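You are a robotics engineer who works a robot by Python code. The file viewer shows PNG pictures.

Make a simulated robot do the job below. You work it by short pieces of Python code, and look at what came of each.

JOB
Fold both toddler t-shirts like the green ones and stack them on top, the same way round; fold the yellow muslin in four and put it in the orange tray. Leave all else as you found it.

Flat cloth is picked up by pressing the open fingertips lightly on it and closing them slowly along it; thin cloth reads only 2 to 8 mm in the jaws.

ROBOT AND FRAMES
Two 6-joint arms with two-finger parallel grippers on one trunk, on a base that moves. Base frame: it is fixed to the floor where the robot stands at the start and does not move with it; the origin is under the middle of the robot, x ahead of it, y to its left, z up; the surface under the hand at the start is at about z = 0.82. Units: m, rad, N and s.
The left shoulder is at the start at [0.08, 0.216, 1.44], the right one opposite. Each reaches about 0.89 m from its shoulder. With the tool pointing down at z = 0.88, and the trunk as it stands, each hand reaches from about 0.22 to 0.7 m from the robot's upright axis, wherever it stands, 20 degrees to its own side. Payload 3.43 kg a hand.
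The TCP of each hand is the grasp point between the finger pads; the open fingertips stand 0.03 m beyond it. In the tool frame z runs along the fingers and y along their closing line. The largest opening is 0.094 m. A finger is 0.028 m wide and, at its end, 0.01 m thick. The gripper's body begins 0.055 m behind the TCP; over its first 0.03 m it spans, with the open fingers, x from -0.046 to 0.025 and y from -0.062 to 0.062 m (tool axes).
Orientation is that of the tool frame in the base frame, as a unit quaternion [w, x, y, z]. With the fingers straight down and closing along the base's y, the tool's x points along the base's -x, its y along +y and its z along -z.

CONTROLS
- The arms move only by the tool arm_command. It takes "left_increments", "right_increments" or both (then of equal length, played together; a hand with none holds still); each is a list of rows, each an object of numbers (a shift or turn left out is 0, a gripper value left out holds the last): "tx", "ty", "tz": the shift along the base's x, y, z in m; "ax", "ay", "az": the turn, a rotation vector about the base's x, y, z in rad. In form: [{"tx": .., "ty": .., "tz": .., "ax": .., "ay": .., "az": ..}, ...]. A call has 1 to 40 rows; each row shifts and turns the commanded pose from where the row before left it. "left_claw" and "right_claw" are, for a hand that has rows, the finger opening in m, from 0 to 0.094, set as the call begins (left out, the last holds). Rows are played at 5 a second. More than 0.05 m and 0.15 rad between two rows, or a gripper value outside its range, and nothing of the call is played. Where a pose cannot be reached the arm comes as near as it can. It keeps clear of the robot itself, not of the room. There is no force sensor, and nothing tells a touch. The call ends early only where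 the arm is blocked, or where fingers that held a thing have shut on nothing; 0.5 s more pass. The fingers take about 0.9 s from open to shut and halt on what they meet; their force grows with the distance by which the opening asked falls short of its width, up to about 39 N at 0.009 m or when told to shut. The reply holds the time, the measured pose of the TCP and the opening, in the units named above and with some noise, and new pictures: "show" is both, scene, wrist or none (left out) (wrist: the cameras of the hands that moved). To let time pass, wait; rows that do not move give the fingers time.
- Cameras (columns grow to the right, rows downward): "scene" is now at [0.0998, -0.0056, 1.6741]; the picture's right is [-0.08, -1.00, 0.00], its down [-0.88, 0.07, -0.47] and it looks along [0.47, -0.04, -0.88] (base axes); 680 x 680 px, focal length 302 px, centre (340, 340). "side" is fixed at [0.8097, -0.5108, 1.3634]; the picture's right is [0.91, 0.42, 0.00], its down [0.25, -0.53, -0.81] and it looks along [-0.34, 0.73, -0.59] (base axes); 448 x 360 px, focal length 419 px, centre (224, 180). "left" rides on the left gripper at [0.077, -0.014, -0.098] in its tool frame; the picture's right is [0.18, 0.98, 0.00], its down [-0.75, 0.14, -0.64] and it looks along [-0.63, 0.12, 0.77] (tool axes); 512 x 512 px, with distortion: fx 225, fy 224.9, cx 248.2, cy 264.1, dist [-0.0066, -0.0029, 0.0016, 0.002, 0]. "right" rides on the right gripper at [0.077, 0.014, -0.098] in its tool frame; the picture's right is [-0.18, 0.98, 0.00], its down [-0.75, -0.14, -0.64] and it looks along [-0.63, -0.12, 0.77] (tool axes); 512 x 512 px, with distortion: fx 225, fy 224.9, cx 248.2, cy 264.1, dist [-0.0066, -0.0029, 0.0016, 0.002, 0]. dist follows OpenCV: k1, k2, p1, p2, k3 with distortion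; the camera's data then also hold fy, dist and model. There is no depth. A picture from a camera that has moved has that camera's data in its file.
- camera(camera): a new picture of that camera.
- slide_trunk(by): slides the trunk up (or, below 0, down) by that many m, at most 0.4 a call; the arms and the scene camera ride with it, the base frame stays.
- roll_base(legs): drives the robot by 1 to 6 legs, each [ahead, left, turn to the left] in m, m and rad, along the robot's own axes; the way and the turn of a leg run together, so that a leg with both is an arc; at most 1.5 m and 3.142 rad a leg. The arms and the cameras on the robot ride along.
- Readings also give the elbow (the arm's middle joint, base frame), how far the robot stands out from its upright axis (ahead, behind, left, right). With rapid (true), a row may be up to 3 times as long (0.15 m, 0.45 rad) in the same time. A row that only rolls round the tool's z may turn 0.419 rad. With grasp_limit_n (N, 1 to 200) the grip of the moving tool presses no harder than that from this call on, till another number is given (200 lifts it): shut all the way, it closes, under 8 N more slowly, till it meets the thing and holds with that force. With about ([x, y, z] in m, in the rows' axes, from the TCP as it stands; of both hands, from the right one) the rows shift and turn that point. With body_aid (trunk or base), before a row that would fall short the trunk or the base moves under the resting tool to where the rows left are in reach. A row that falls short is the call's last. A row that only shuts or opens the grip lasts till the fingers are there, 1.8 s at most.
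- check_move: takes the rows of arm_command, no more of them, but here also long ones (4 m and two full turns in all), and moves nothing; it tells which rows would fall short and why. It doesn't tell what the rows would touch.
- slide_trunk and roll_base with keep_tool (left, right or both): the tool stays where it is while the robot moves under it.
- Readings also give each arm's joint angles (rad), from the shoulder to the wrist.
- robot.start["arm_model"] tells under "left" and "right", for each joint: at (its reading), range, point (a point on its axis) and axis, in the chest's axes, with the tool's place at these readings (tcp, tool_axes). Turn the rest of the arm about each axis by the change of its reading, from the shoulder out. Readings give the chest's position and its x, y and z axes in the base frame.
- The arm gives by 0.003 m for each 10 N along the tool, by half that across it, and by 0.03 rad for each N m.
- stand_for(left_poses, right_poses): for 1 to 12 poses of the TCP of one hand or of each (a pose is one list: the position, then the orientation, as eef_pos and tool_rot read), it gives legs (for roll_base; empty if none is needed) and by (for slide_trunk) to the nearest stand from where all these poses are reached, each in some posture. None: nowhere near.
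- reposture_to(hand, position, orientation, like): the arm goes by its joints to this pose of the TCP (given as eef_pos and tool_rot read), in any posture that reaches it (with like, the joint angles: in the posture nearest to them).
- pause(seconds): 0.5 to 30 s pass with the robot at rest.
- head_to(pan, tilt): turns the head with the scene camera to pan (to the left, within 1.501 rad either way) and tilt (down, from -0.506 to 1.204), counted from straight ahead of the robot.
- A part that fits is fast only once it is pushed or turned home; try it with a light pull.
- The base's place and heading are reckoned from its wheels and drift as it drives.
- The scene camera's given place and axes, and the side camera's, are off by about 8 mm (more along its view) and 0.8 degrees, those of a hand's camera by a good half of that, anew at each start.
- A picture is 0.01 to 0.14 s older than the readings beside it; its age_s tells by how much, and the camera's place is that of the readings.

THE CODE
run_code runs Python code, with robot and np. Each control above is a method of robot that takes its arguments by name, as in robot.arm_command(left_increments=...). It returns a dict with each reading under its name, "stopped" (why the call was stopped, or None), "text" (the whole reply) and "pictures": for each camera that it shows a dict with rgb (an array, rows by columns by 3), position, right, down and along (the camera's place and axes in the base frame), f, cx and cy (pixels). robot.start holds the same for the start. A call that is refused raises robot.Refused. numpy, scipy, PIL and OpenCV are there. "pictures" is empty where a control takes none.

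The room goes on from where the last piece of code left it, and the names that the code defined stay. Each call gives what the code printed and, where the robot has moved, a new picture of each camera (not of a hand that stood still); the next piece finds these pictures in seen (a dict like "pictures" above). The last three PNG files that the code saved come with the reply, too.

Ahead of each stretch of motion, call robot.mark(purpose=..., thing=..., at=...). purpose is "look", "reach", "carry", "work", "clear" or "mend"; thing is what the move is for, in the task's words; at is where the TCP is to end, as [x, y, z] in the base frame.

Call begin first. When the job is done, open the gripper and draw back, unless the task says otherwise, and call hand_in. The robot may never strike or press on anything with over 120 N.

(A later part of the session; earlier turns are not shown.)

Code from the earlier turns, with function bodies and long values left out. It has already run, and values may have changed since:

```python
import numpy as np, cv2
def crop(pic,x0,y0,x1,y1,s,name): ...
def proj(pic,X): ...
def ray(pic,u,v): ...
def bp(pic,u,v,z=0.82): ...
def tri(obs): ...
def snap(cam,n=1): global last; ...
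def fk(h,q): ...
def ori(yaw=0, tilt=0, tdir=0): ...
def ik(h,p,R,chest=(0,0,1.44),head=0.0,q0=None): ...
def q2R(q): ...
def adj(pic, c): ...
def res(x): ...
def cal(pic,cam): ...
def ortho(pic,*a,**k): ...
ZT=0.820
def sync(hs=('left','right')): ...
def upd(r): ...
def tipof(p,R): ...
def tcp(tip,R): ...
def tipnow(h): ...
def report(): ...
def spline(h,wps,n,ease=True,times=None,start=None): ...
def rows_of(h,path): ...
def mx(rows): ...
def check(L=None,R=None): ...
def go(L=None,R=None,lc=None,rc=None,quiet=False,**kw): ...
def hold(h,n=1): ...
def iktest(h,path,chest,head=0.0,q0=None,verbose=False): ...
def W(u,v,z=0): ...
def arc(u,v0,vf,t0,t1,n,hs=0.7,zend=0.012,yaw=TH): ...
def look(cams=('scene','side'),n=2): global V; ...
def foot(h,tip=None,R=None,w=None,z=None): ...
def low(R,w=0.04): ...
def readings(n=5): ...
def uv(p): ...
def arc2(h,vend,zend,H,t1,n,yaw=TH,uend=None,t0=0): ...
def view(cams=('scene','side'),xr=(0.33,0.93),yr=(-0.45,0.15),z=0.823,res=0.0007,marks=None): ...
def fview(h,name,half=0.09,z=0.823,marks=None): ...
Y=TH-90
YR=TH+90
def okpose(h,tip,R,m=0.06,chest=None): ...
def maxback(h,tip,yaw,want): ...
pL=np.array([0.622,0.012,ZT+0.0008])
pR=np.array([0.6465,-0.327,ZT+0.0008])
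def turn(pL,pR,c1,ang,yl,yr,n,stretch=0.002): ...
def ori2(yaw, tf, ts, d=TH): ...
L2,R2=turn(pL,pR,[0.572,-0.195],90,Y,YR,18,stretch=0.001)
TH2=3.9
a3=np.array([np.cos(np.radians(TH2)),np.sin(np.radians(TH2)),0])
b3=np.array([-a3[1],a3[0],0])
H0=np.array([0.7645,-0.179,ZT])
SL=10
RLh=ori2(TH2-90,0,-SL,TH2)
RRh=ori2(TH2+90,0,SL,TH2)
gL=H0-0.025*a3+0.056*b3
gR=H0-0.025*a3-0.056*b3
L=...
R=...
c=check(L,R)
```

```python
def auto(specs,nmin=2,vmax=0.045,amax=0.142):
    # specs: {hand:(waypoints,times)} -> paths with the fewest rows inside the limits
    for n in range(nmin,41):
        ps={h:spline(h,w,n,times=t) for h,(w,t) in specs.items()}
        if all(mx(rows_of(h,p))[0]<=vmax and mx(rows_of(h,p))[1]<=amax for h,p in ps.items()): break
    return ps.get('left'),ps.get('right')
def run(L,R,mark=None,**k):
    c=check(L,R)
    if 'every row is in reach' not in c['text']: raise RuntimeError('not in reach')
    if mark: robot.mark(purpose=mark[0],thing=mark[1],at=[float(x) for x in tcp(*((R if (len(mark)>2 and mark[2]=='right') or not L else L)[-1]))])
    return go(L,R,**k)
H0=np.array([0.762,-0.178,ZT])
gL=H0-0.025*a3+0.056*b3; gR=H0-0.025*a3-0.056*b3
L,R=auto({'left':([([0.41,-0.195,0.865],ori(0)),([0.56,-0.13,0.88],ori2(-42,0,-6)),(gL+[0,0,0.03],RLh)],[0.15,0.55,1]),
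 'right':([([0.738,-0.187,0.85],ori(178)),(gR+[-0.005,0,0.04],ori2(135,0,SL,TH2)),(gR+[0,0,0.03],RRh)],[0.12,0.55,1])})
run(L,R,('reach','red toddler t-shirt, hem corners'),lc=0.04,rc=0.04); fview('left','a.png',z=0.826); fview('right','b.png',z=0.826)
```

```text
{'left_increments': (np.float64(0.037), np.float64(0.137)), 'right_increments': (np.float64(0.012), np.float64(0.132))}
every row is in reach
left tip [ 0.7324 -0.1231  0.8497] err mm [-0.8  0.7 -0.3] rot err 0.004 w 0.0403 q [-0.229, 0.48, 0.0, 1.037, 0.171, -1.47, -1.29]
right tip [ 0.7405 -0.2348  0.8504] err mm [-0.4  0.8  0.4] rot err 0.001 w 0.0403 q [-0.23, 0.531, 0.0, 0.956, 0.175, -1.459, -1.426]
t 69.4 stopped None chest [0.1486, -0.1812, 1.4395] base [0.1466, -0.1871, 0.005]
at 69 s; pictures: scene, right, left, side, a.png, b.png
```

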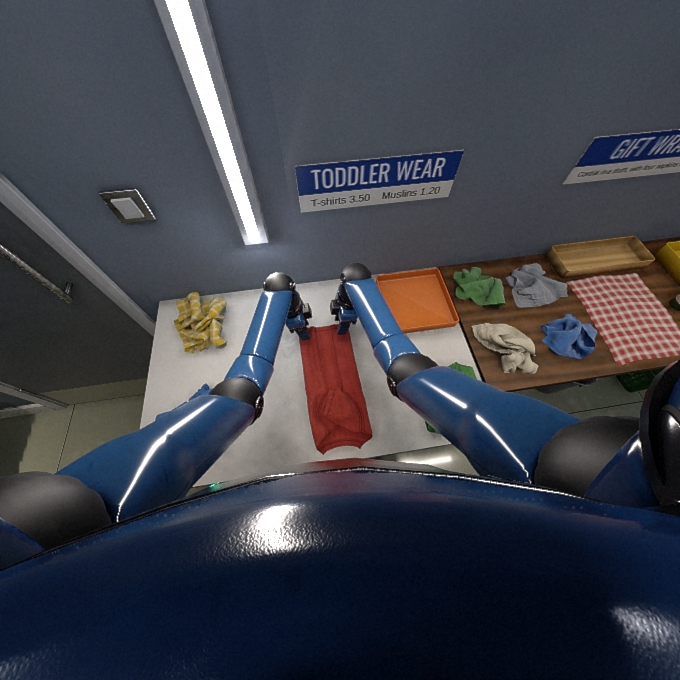

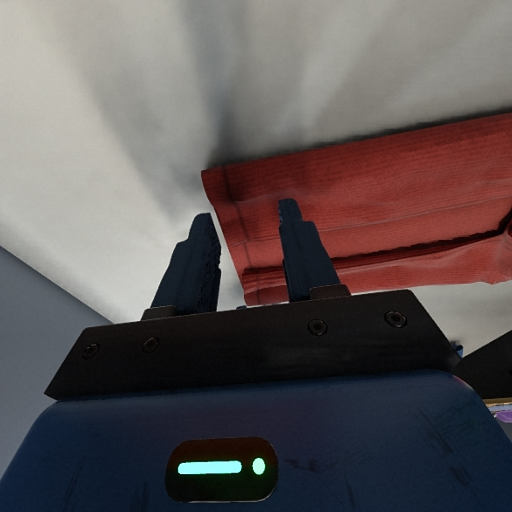

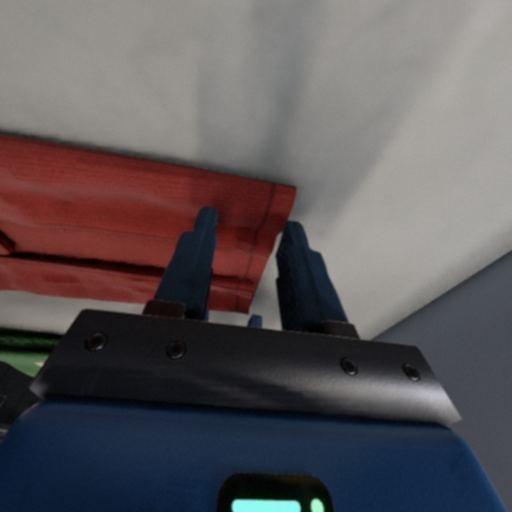

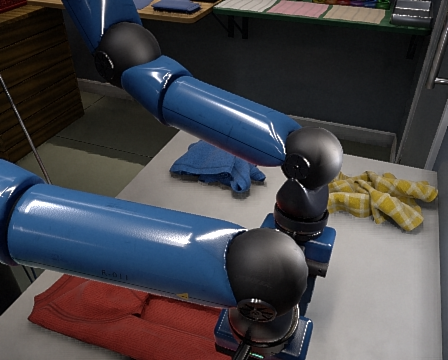

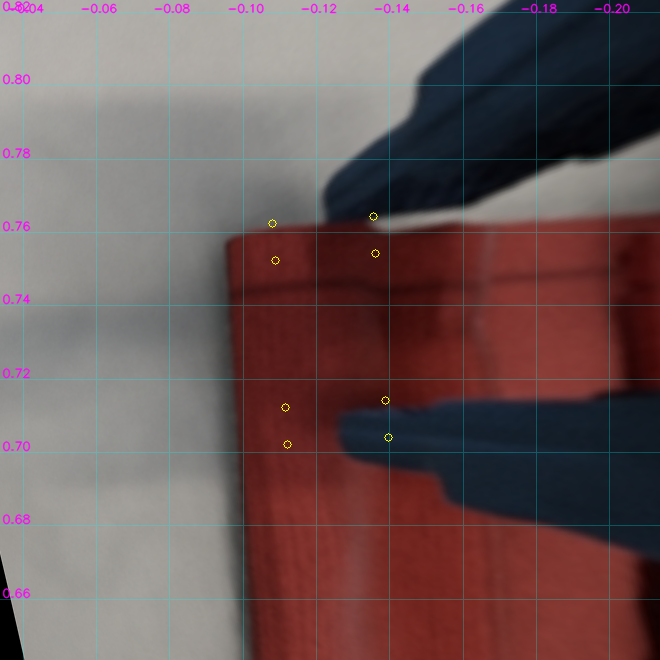

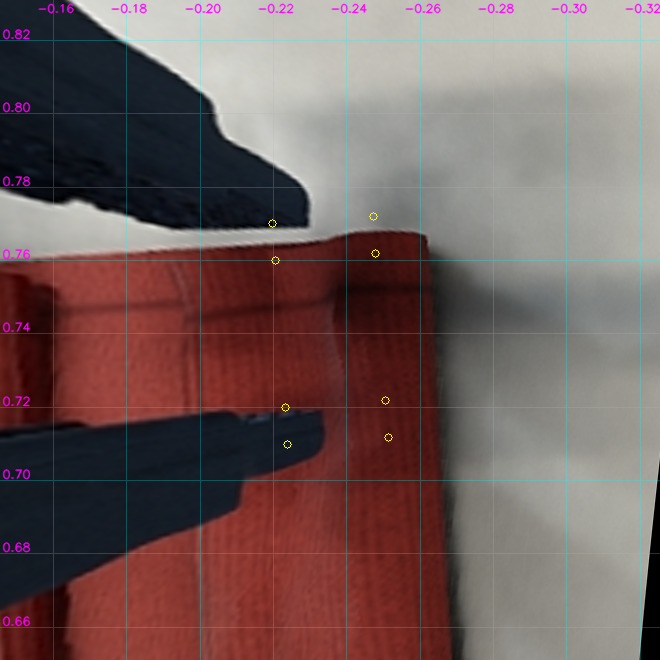

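```python
robot.mark(purpose='work',thing='red toddler t-shirt, half fold',at=[0.41,-0.2,0.88])
gL=H0-0.024*a3+0.059*b3+[0,0,0.002+low(RLh)]; gR=H0-0.025*a3-0.059*b3+[0,0,0.002+low(RRh)]
go(spline('left',[(gL,RLh)],3),spline('right',[(gR,RRh)],3))
go(spline('left',[(gL-0.016*a3,RLh)],5,ease=False),spline('right',[(gR-0.016*a3,RRh)],5,ease=False),lc=0.0,rc=0.0,grasp_limit_n=30)
look(('left','right')); crop(V['left'],120,120,400,330,3,'a.png'); crop(V['right'],120,120,400,330,3,'b.png')
```

```text
left tip [ 0.7327 -0.1203  0.8269] err mm [-1.4  0.5  2.4] rot err 0.003 w 0.0403 q [-0.223, 0.501, 0.0, 0.927, 0.173, -1.381, -1.307]
right tip [ 0.7401 -0.2376  0.8269] err mm [-1.   0.9  2.4] rot err 0.005 w 0.0403 q [-0.223, 0.555, 0.0, 0.834, 0.18, -1.363, -1.452]
t 70.3 stopped None chest [0.1467, -0.1811, 1.4396] base [0.1466, -0.1871, 0.005]
left tip [ 0.7177 -0.1211  0.8267] err mm [-0.5  0.9  2.2] rot err 0.005 w 0.008 q [-0.23, 0.44, 0.0, 1.026, 0.171, -1.414, -1.295]
right tip [ 0.7246 -0.2384  0.8269] err mm [-0.7  1.2  2.5] rot err 0.006 w 0.0068 q [-0.23, 0.487, 0.0, 0.951, 0.173, -1.408, -1.433]
t 72.0 stopped None chest [0.1472, -0.181, 1.4396] base [0.1466, -0.1871, 0.005]
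at 72 s; pictures: scene, right, left, side, a.png, b.png
```

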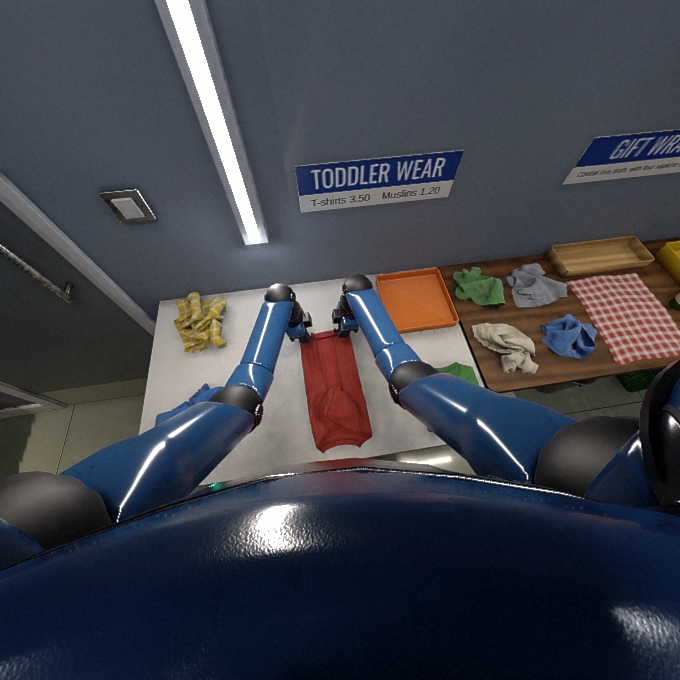

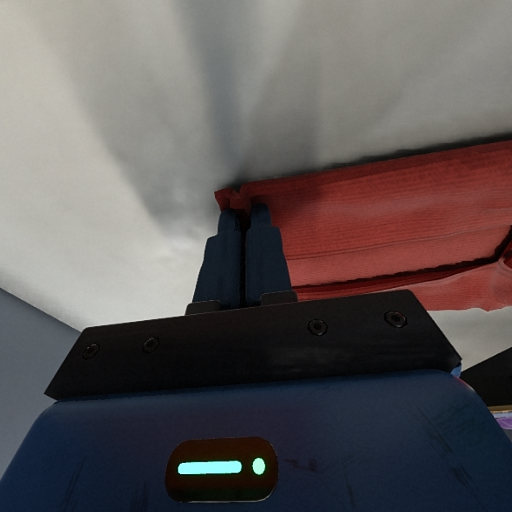

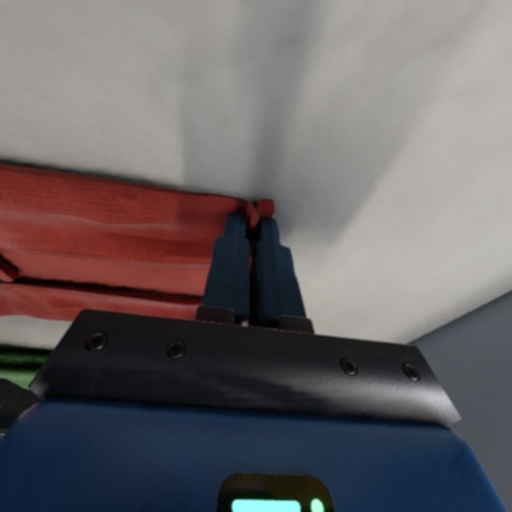

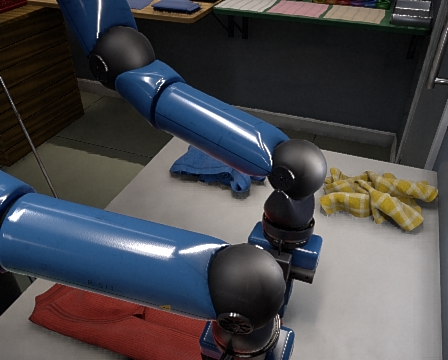

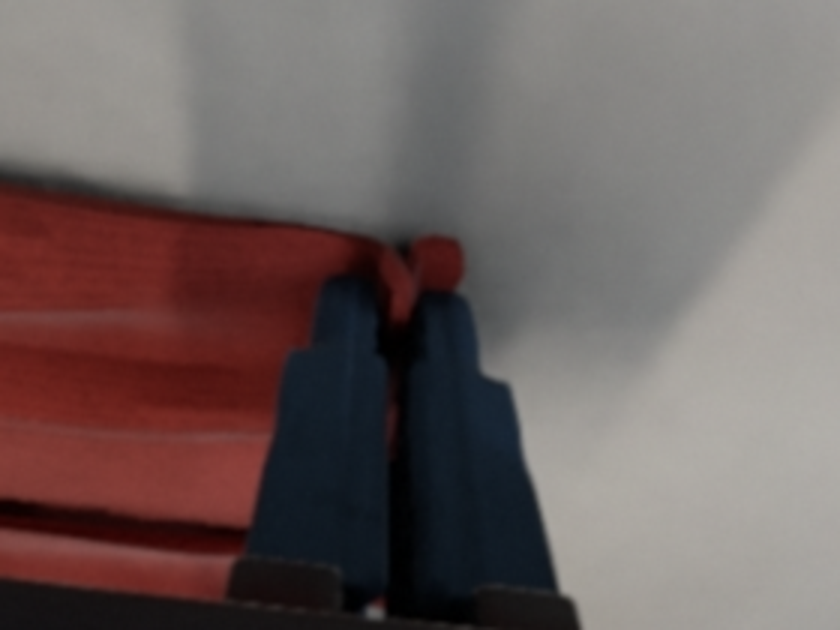

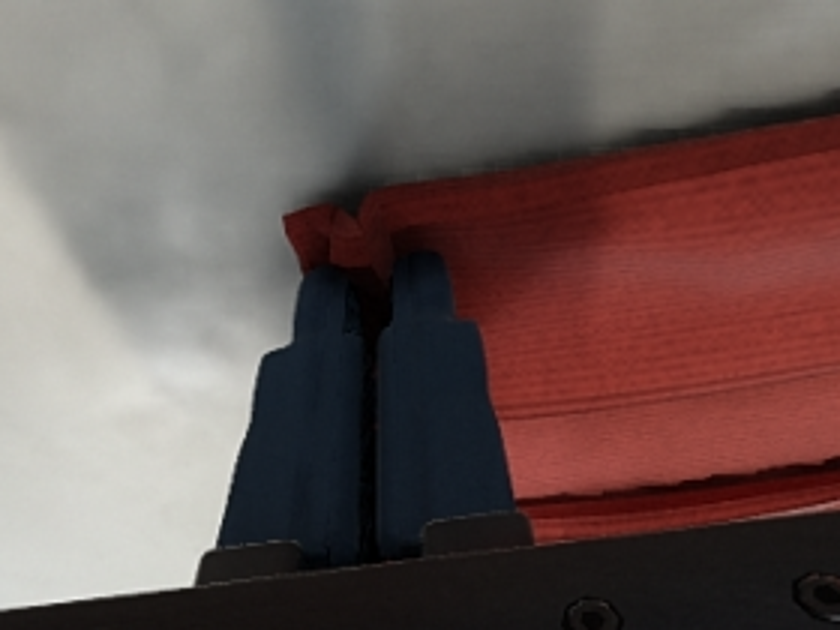

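```python
def pair(mid,half,tf,ang,sl=10):
    b=np.array([-np.sin(np.radians(ang)),np.cos(np.radians(ang)),0]); mid=np.array(mid,float)
    return (mid+half*b,ori2(ang-90,tf,-sl,ang)),(mid-half*b,ori2(ang+90,tf,sl,ang))
def pairpath(wps,n=None,times=None,**k):
    ps=[pair(*w) for w in wps]
    if n: return spline('left',[p[0] for p in ps],n,times=times,**k),spline('right',[p[1] for p in ps],n,times=times,**k)
    return auto({'left':([p[0] for p in ps],times),'right':([p[1] for p in ps],times)},**k)
M0=(tipnow('left')+tipnow('right'))/2; M1=np.array([0.432,-0.206,0])
wps=[]
for a,tf in [(25,4),(55,13),(90,25),(125,35),(150,40),(168,42)]:
    f=(1-np.cos(np.radians(a)))/2; m=M0+(M1-M0)*f; m[2]=ZT+0.005+0.008*f+0.125*np.sin(np.radians(a))
    wps.append((m,0.059,tf,TH2+0.6*f))
L,R=pairpath(wps,n=20,times=[25,55,90,125,150,168])
run(L,R); view(('scene','side')); crop(V['side'],0,200,240,360,4.5,'b.png')
```

```text
{'left_increments': (np.float64(0.029), np.float64(0.063)), 'right_increments': (np.float64(0.029), np.float64(0.063))}
left hand would fall short: row 17, 18, 19, 20 (row 17: the arm would meet the robot's body; short by 0.014 m and 0.017 rad; no clear posture reaches the last pose from here; it does with the base -0.1 m ahead and 0.0 to the left; it does with the tool turned by [0.017, 0.262, -0.035] rad about the base axes; with body_aid the robot looks for a place from which the rows are in reach)
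Traceback (most recent call last):
  File "code39", line 15, in <module>
    run(L,R); view(('scene','side')); crop(V['side'],0,200,240,360,4.5,'b.png')
    ~~~^^^^^
  File "code37", line 10, in run
    if 'every row is in reach' not in c['text']: raise RuntimeError('not in reach')
                                                 ^^^^^^^^^^^^^^^^^^^^^^^^^^^^^^^^^^
RuntimeError: not in reach
at 72 s; pictures: scene, side
```

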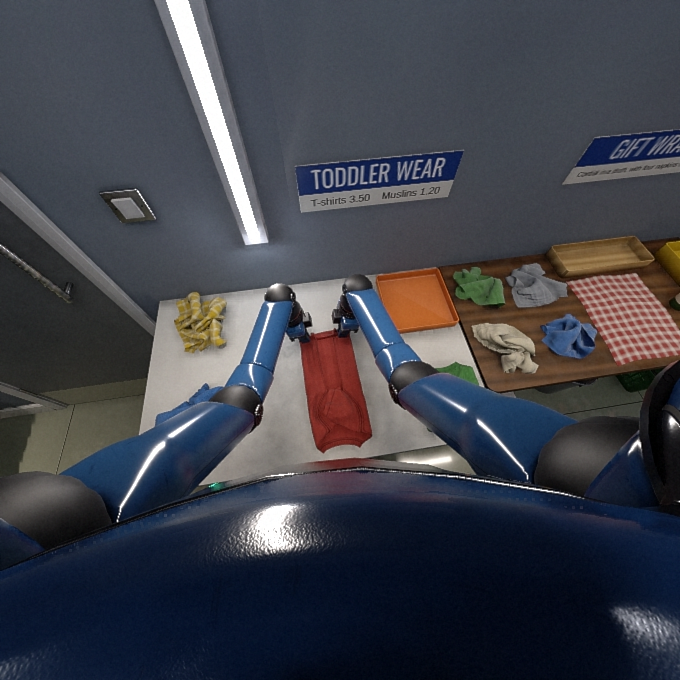

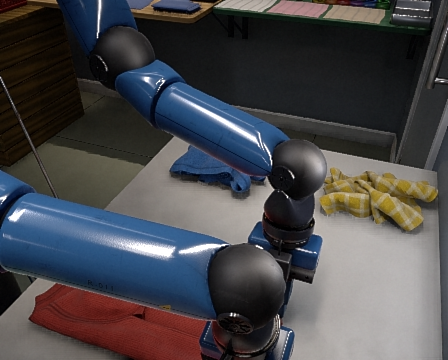

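```python
def foldwps(tfs,sls):
    wps=[]
    for a,tf,sl in zip([25,55,90,125,150,170],tfs,sls):
        f=(1-np.cos(np.radians(a)))/2; m=M0+(M1-M0)*f; m[2]=ZT+0.005+0.008*f+0.125*np.sin(np.radians(a))
        wps.append((m,0.059,tf,TH2+0.6*f,sl))
    return wps
for te,sl in [(32,10),(28,10),(24,10),(32,16),(36,20)]:
    wps=foldwps([4,12,22,te,te,te],[10,10,sl,sl,sl,sl])
    ex=wps+[(np.array([0.385,-0.209,ZT+0.033]),0.059,te-12,TH2+0.6,sl)]
    L,R=pairpath(ex,n=24,times=[25,55,90,125,150,170,200]); print(te,sl); check(L,R)
```

```text
32 10
{'left_increments': (np.float64(0.028), np.float64(0.052)), 'right_increments': (np.float64(0.028), np.float64(0.052))}
left hand would fall short: row 20, 21, 22, 23, 24 (row 20: the arm would meet the robot's body; short by 0.007 m and 0.035 rad; no clear posture reaches the last pose from here; it does with the base -0.071 m ahead and 0.071 to the left; it does with the tool turned by [0.0, 0.262, -0.035] rad about the base axes; with body_aid the robot looks for a place from which the rows are in reach)
28 10
{'left_increments': (np.float64(0.028), np.float64(0.052)), 'right_increments': (np.float64(0.028), np.float64(0.052))}
every row is in reach
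24 10
{'left_increments': (np.float64(0.028), np.float64(0.052)), 'right_increments': (np.float64(0.028), np.float64(0.052))}
every row is in reach
32 16
{'left_increments': (np.float64(0.028), np.float64(0.06)), 'right_increments': (np.float64(0.028), np.float64(0.06))}
every row is in reach
36 20
{'left_increments': (np.float64(0.029), np.float64(0.073)), 'right_increments': (np.float64(0.029), np.float64(0.073))}
left hand would fall short: row 24 (row 24: the arm would meet the robot's body; short by 0.006 m and 0.017 rad; no clear posture reaches the last pose from here; it does with the base -0.071 m ahead and 0.071 to the left; it does with the tool turned by [0.017, 0.244, -0.087] rad about the base axes; with body_aid the robot looks for a place from which the rows are in reach)
at 72 s; pictures: scene, side
```

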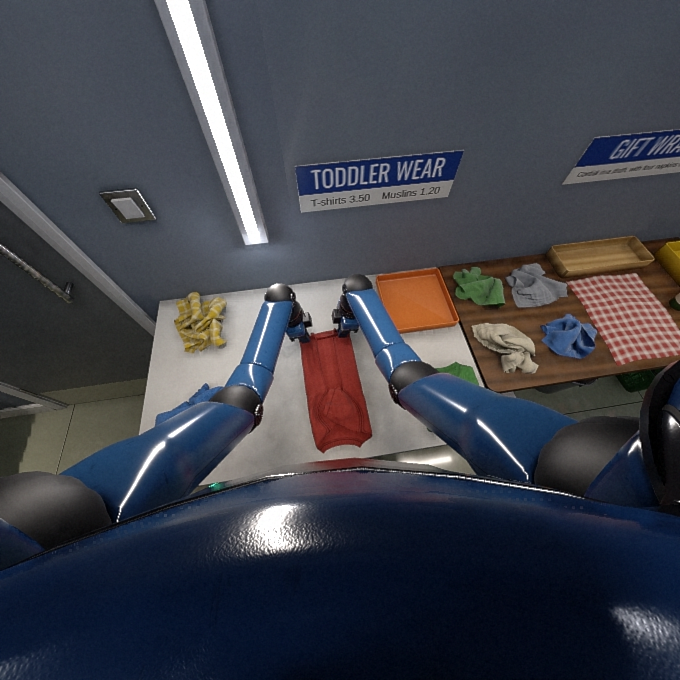

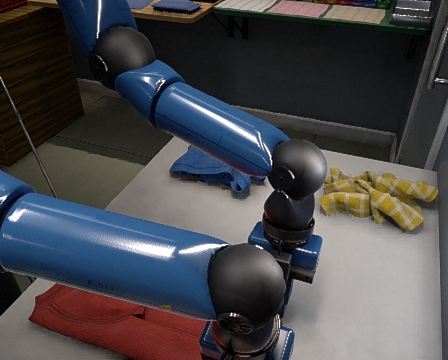

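```python
L,R=pairpath(foldwps([4,12,22,28,28,28],[10]*6),n=20,times=[25,55,90,125,150,170])
run(L,R); view(('scene','side')); crop(V['side'],0,200,240,360,4.5,'b.png')
```

```text
{'left_increments': (np.float64(0.029), np.float64(0.053)), 'right_increments': (np.float64(0.029), np.float64(0.053))}
every row is in reach
left tip [ 0.4279 -0.146   0.8542] err mm [-1.5  1.  -0.3] rot err 0.005 w 0.0053 q [-1.026, -0.506, 0.0, 2.051, -0.365, -1.175, -0.435]
right tip [ 0.4373 -0.264   0.8547] err mm [-1.5  0.6  0.1] rot err 0.001 w 0.0061 q [-0.675, -0.618, 0.0, 2.105, -0.14, -0.99, -0.97]
t 76.4 stopped None chest [0.1478, -0.181, 1.4395] base [0.1466, -0.1871, 0.005]
at 77 s; pictures: scene, right, left, side, a.png, b.png
```

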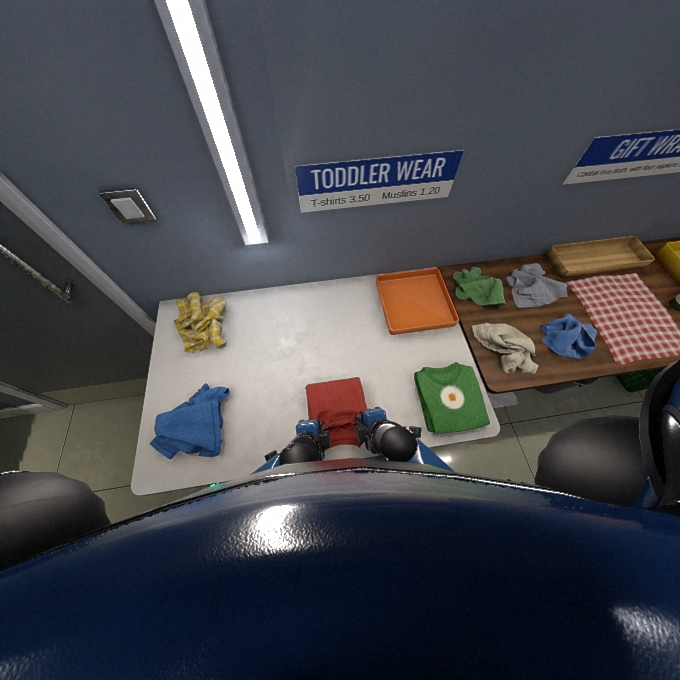

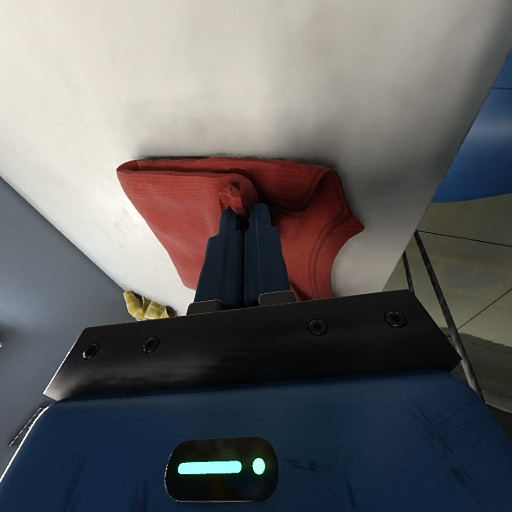

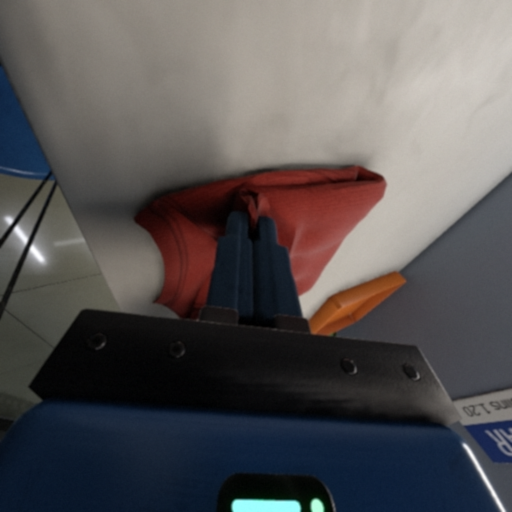

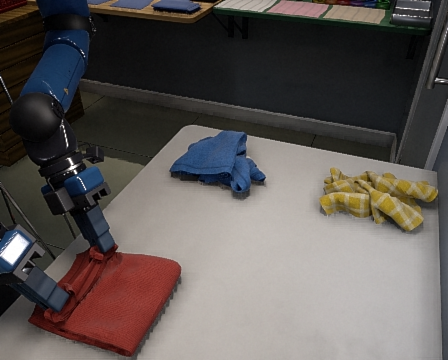

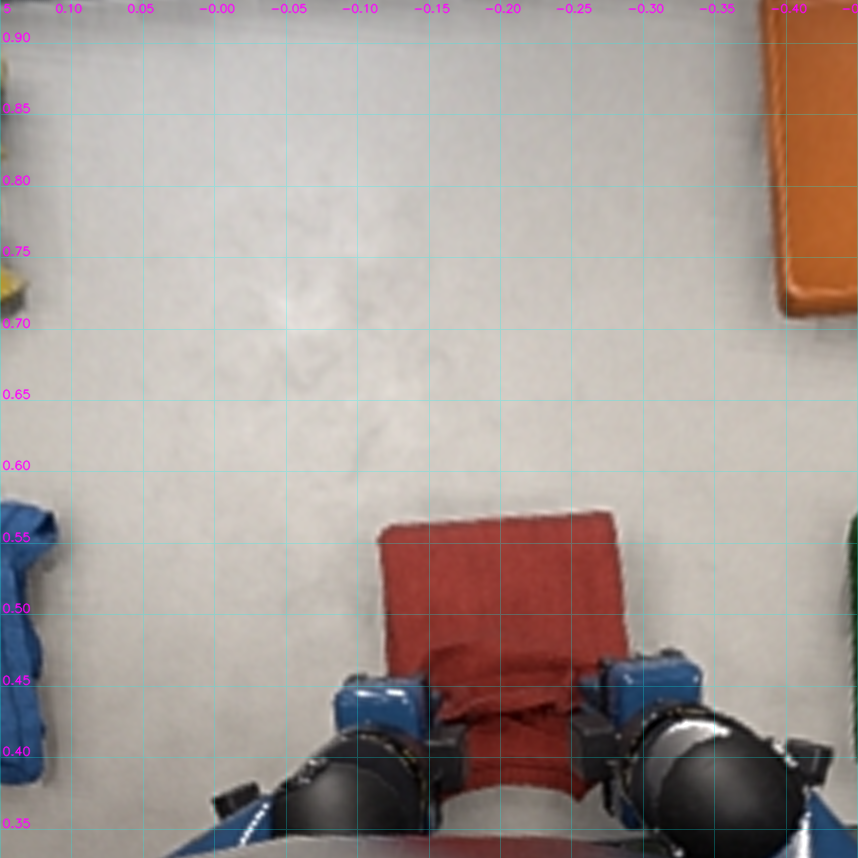

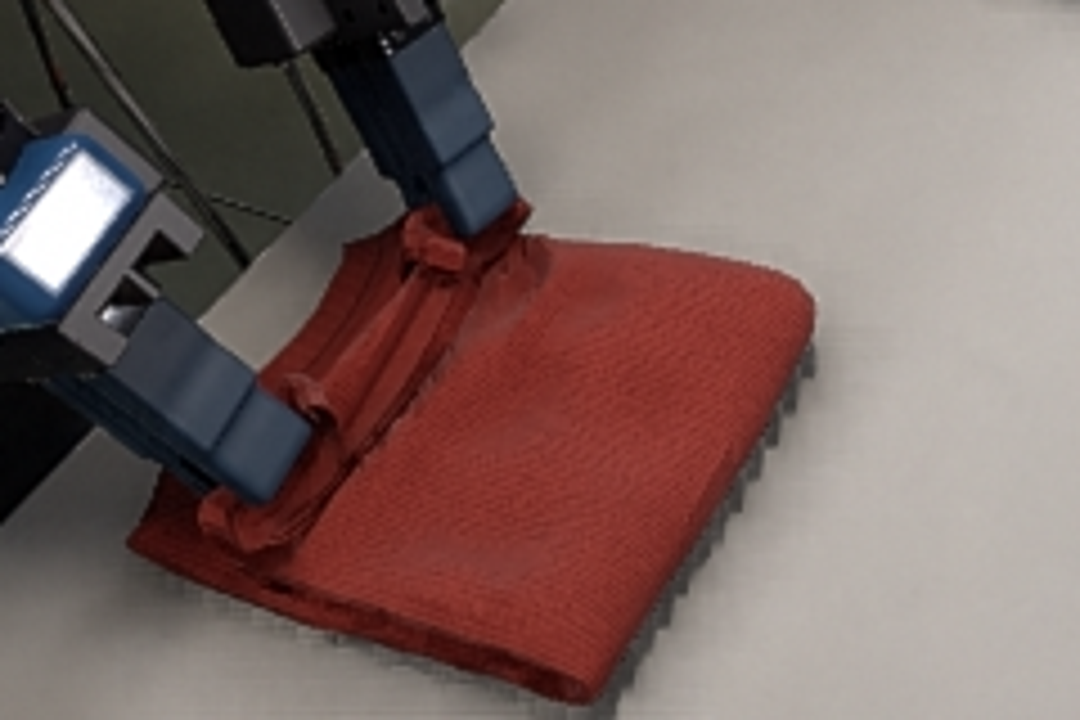

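```python
A=TH2+0.6
L,R=pairpath([([0.432,-0.206,ZT+0.033],0.059,24,A),([0.405,-0.208,ZT+0.027],0.059,13,A),([0.36,-0.2115,ZT+0.022],0.059,3,A)],n=8,times=[0.3,0.6,1],ease=False)
run(L,R,('clear','red toddler t-shirt, half fold'),lc=0.022,rc=0.022); view(('scene','side')); crop(V['side'],0,200,240,360,4.5,'b.png')
```

```text
{'left_increments': (np.float64(0.014), np.float64(0.08)), 'right_increments': (np.float64(0.014), np.float64(0.08))}
every row is in reach
left tip [ 0.3533 -0.1514  0.8415] err mm [-2.   1.4 -0.5] rot err 0.006 w 0.022 q [-0.92, -0.483, 0.0, 2.08, 0.056, -1.417, -0.585]
right tip [ 0.3632 -0.27    0.8429] err mm [-1.5  0.3  0.9] rot err 0.003 w 0.022 q [-0.595, -0.572, 0.0, 2.131, 0.124, -1.426, -1.066]
t 78.9 stopped None chest [0.1477, -0.1811, 1.4395] base [0.1466, -0.1871, 0.005]
at 79 s; pictures: scene, right, left, side, a.png, b.png
```

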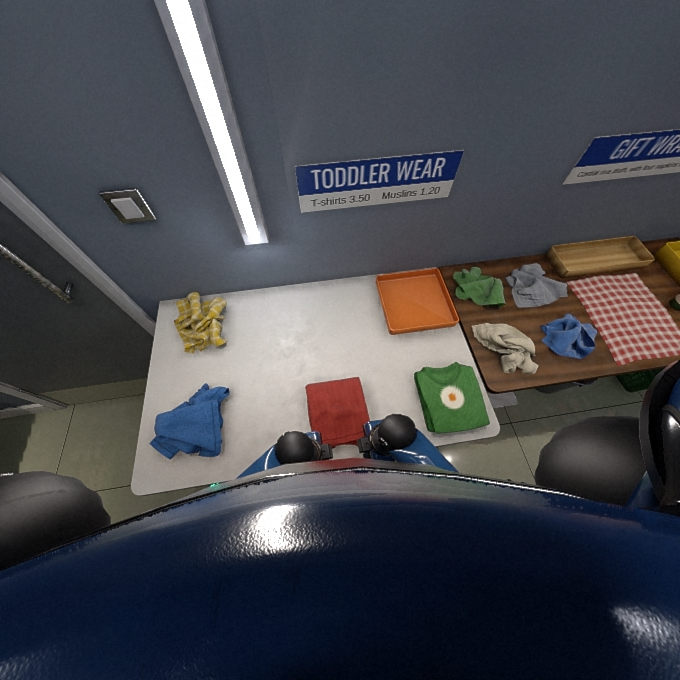

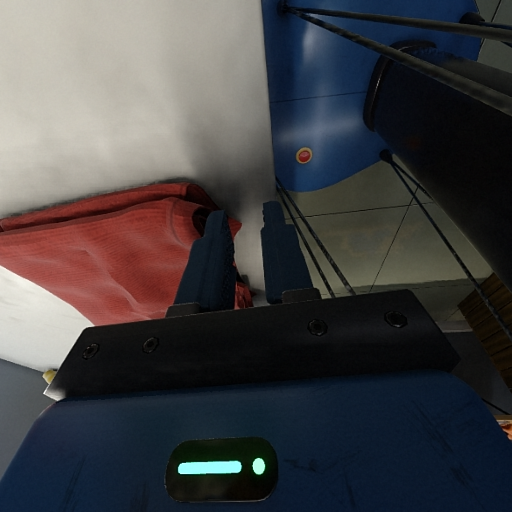

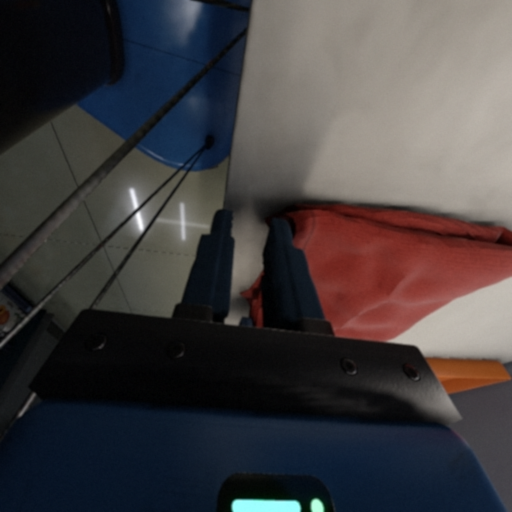

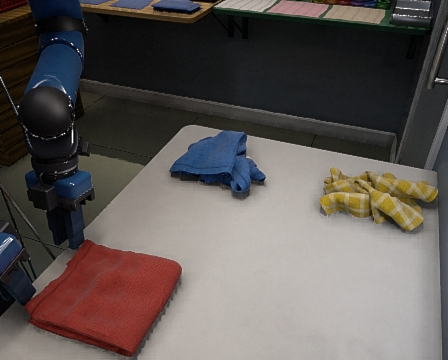

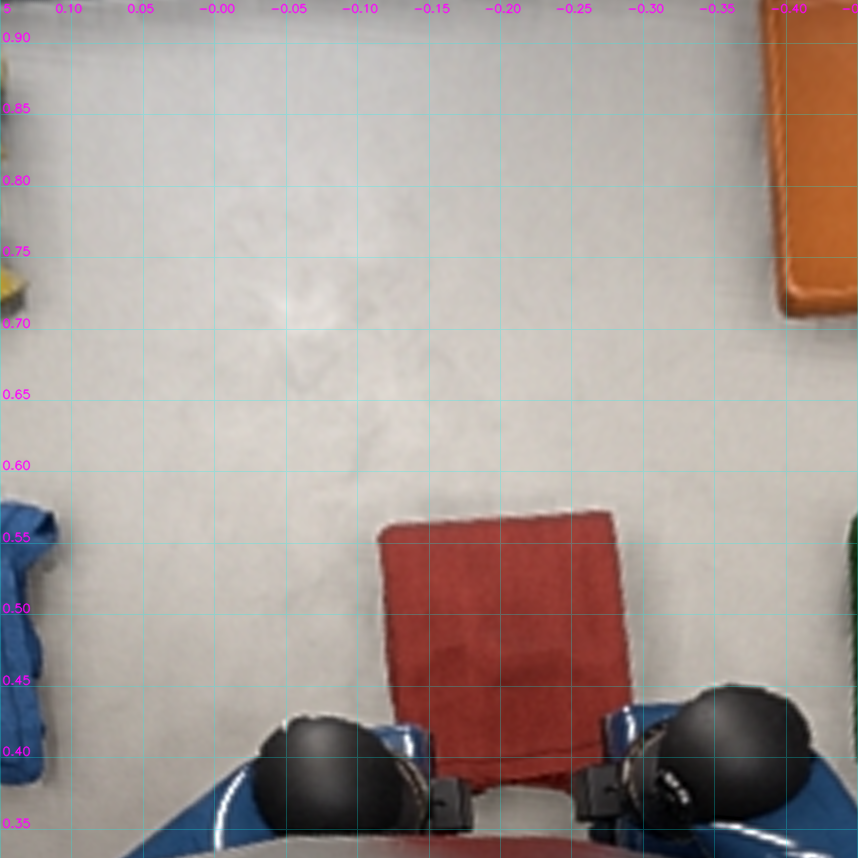

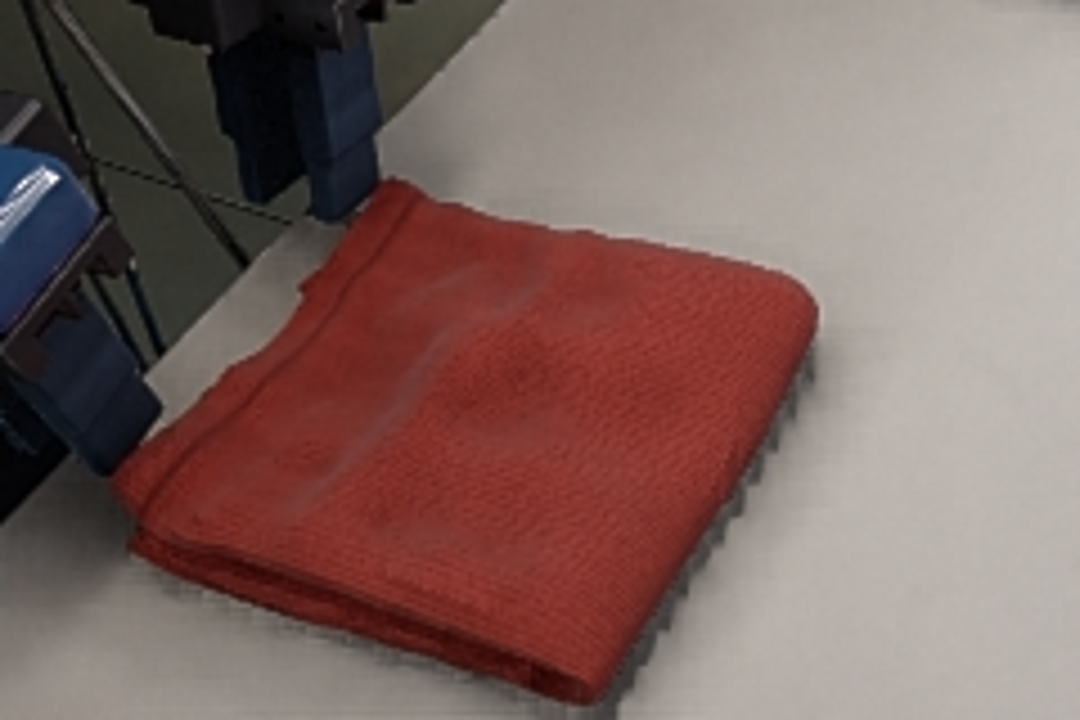

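```python
look(('left','right','side','scene'))
ortho(V['left'],'c.png',xr=(-0.8,0.5),yr=(-1.4,0.0),z=0.0,res=0.002,grid=0.2)
print(tri([(V['side'],135,353),(V['scene'],359,377.5)]),tri([(V['side'],181,265),(V['scene'],306.5,385)]))
F0=np.array([0.562,-0.1955,ZT]); A=4.2
a3=np.array([np.cos(np.radians(A)),np.sin(np.radians(A)),0]); b3=np.array([-a3[1],a3[0],0])
m=F0-0.019*a3
L,R=pairpath([([0.365,-0.211,ZT+0.05],0.059,3,A),([0.46,-0.203,ZT+0.062],0.055,-2,A),(m+[0,0,0.04],0.053,-6,A)],times=[0.2,0.6,1],nmin=8)
run(L,R,('reach','red toddler t-shirt, folded edge'),lc=0.05,rc=0.05); fview('left','a.png',z=0.832); fview('right','b.png',z=0.832)
```

```text
(array([ 0.56787322, -0.27408256,  0.83397165]), [0.0028524901469267404, 0.0028524901469267785]) (array([ 0.55317849, -0.11884338,  0.84595929]), [0.0013481025599425805, 0.0013481025599426043])
{'left_increments': (np.float64(0.041), np.float64(0.03)), 'right_increments': (np.float64(0.042), np.float64(0.03))}
every row is in reach
left tip [ 0.537  -0.143   0.8597] err mm [-2.1  1.2 -0.4] rot err 0.006 w 0.0502 q [-0.384, 0.003, 0.0, 1.721, 0.211, -1.738, -1.072]
right tip [ 0.5455 -0.2489  0.8603] err mm [-1.5  0.9  0.3] rot err 0.005 w 0.0498 q [-0.307, 0.014, 0.0, 1.712, 0.195, -1.782, -1.295]
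t 81.2 stopped None chest [0.1472, -0.1811, 1.4395] base [0.1466, -0.1871, 0.005]
at 81 s; pictures: scene, right, left, side, c.png, a.png, b.png
```

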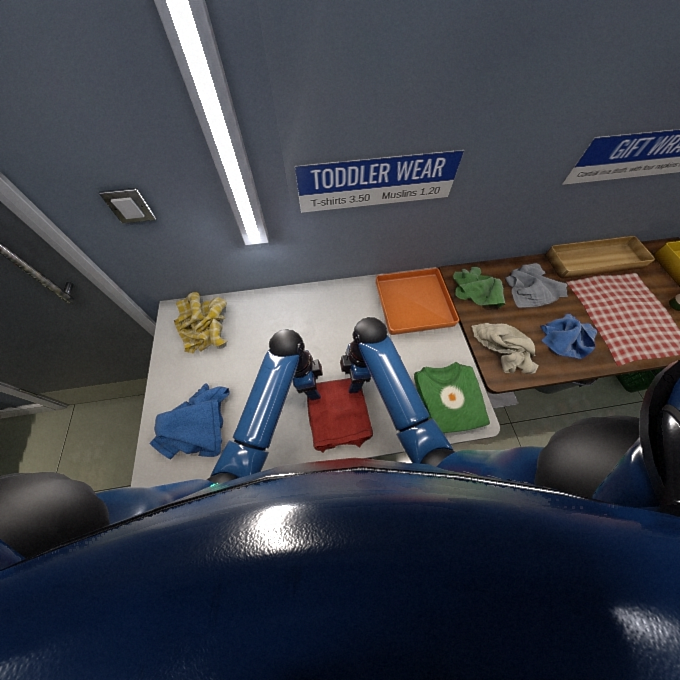

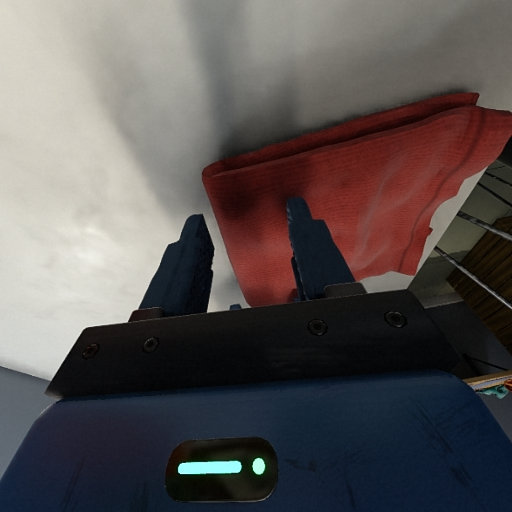

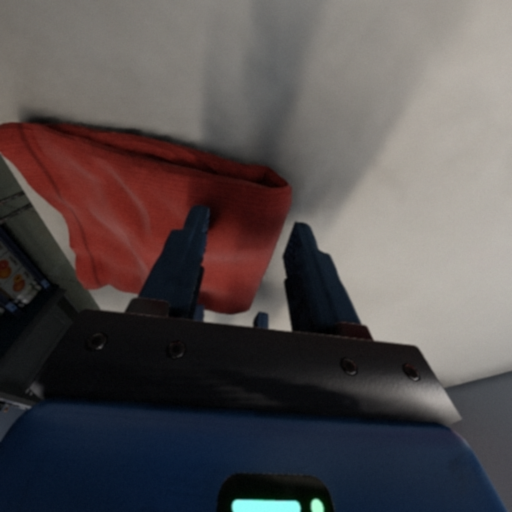

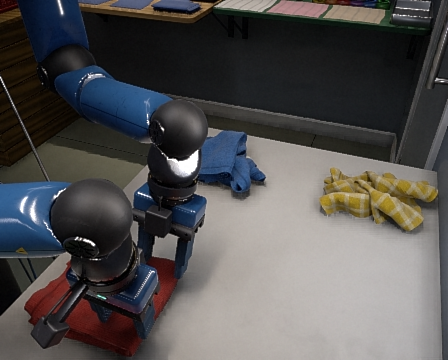

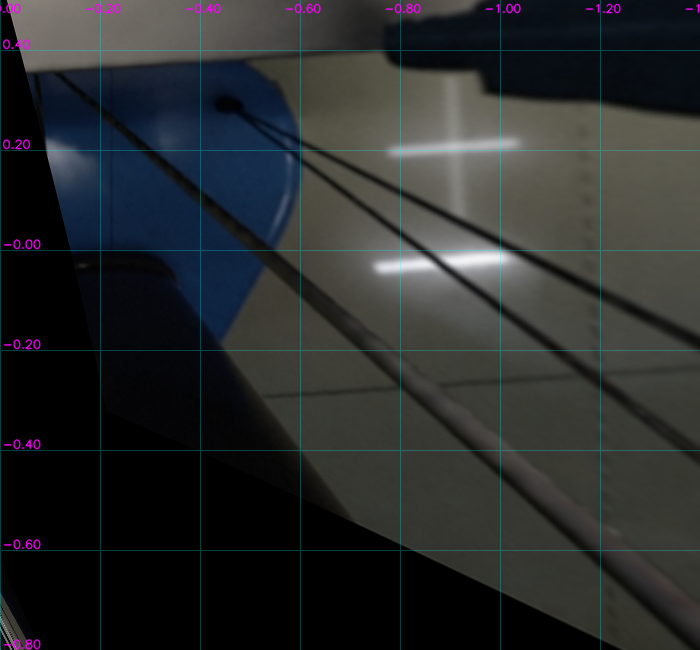

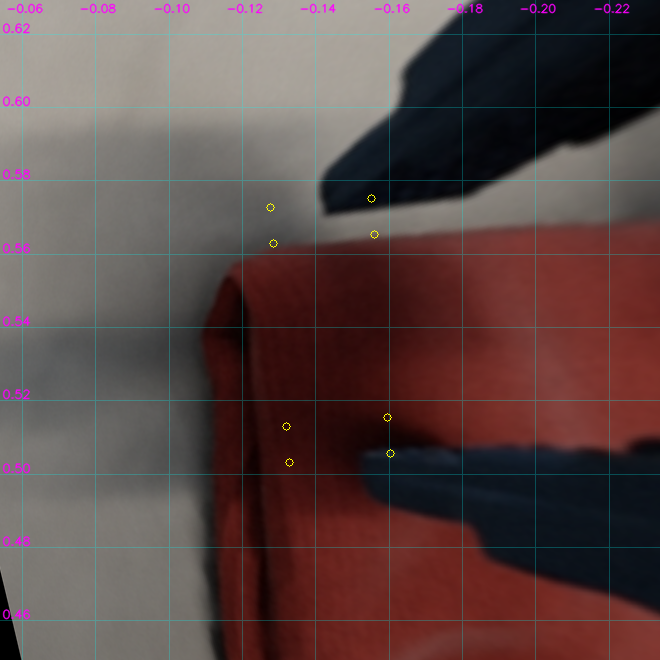

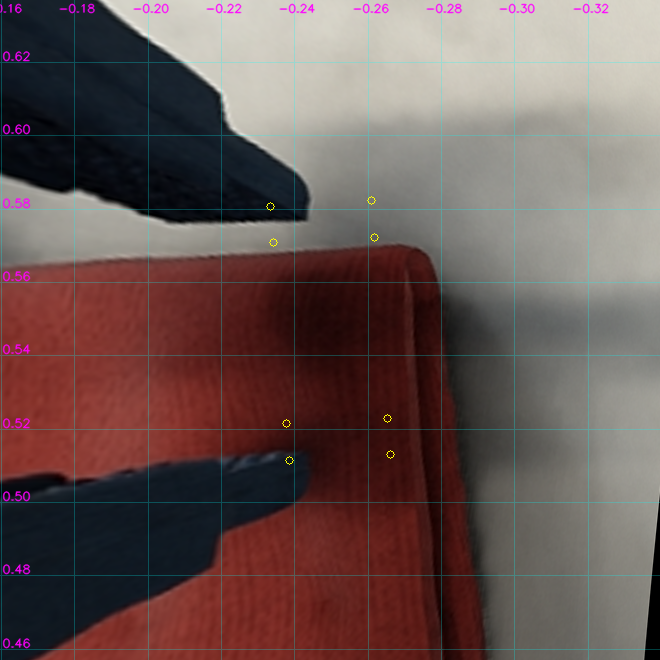

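```python
m=F0-0.016*a3+[0,0,0.007]
L,R=pairpath([(m,0.053,-5,A)],n=3); go(L,R)
L,R=pairpath([(m-0.015*a3+[0,0,0.001],0.053,-5,A)],n=5,ease=False); go(L,R,lc=0.0,rc=0.0)
look(('left','right','side')); crop(V['left'],120,120,400,330,3,'a.png'); crop(V['right'],120,120,400,330,3,'b.png'); crop(V['side'],0,200,240,360,4.5,'c.png')
```

```text
left tip [ 0.54   -0.1432  0.8281] err mm [-1.9  0.8  1.1] rot err 0.01 w 0.0502 q [-0.386, 0.003, 0.0, 1.621, 0.204, -1.628, -1.094]
right tip [ 0.5482 -0.2489  0.8281] err mm [-1.6  0.8  1.1] rot err 0.007 w 0.0498 q [-0.307, 0.016, 0.0, 1.611, 0.187, -1.676, -1.316]
t 82.3 stopped None chest [0.1471, -0.1809, 1.4397] base [0.1466, -0.1871, 0.005]
left tip [ 0.5253 -0.1446  0.8297] err mm [-1.9  0.3  1.7] rot err 0.002 w 0.0141 q [-0.408, -0.033, 0.0, 1.669, 0.197, -1.632, -1.07]
right tip [ 0.5339 -0.249   0.8301] err mm [-1.   1.6  2.1] rot err 0.004 w 0.0091 q [-0.318, -0.024, 0.0, 1.662, 0.19, -1.679, -1.306]
t 83.9 stopped None chest [0.1466, -0.1811, 1.4396] base [0.1466, -0.1871, 0.005]
at 84 s; pictures: scene, right, left, side, a.png, b.png, c.png
```

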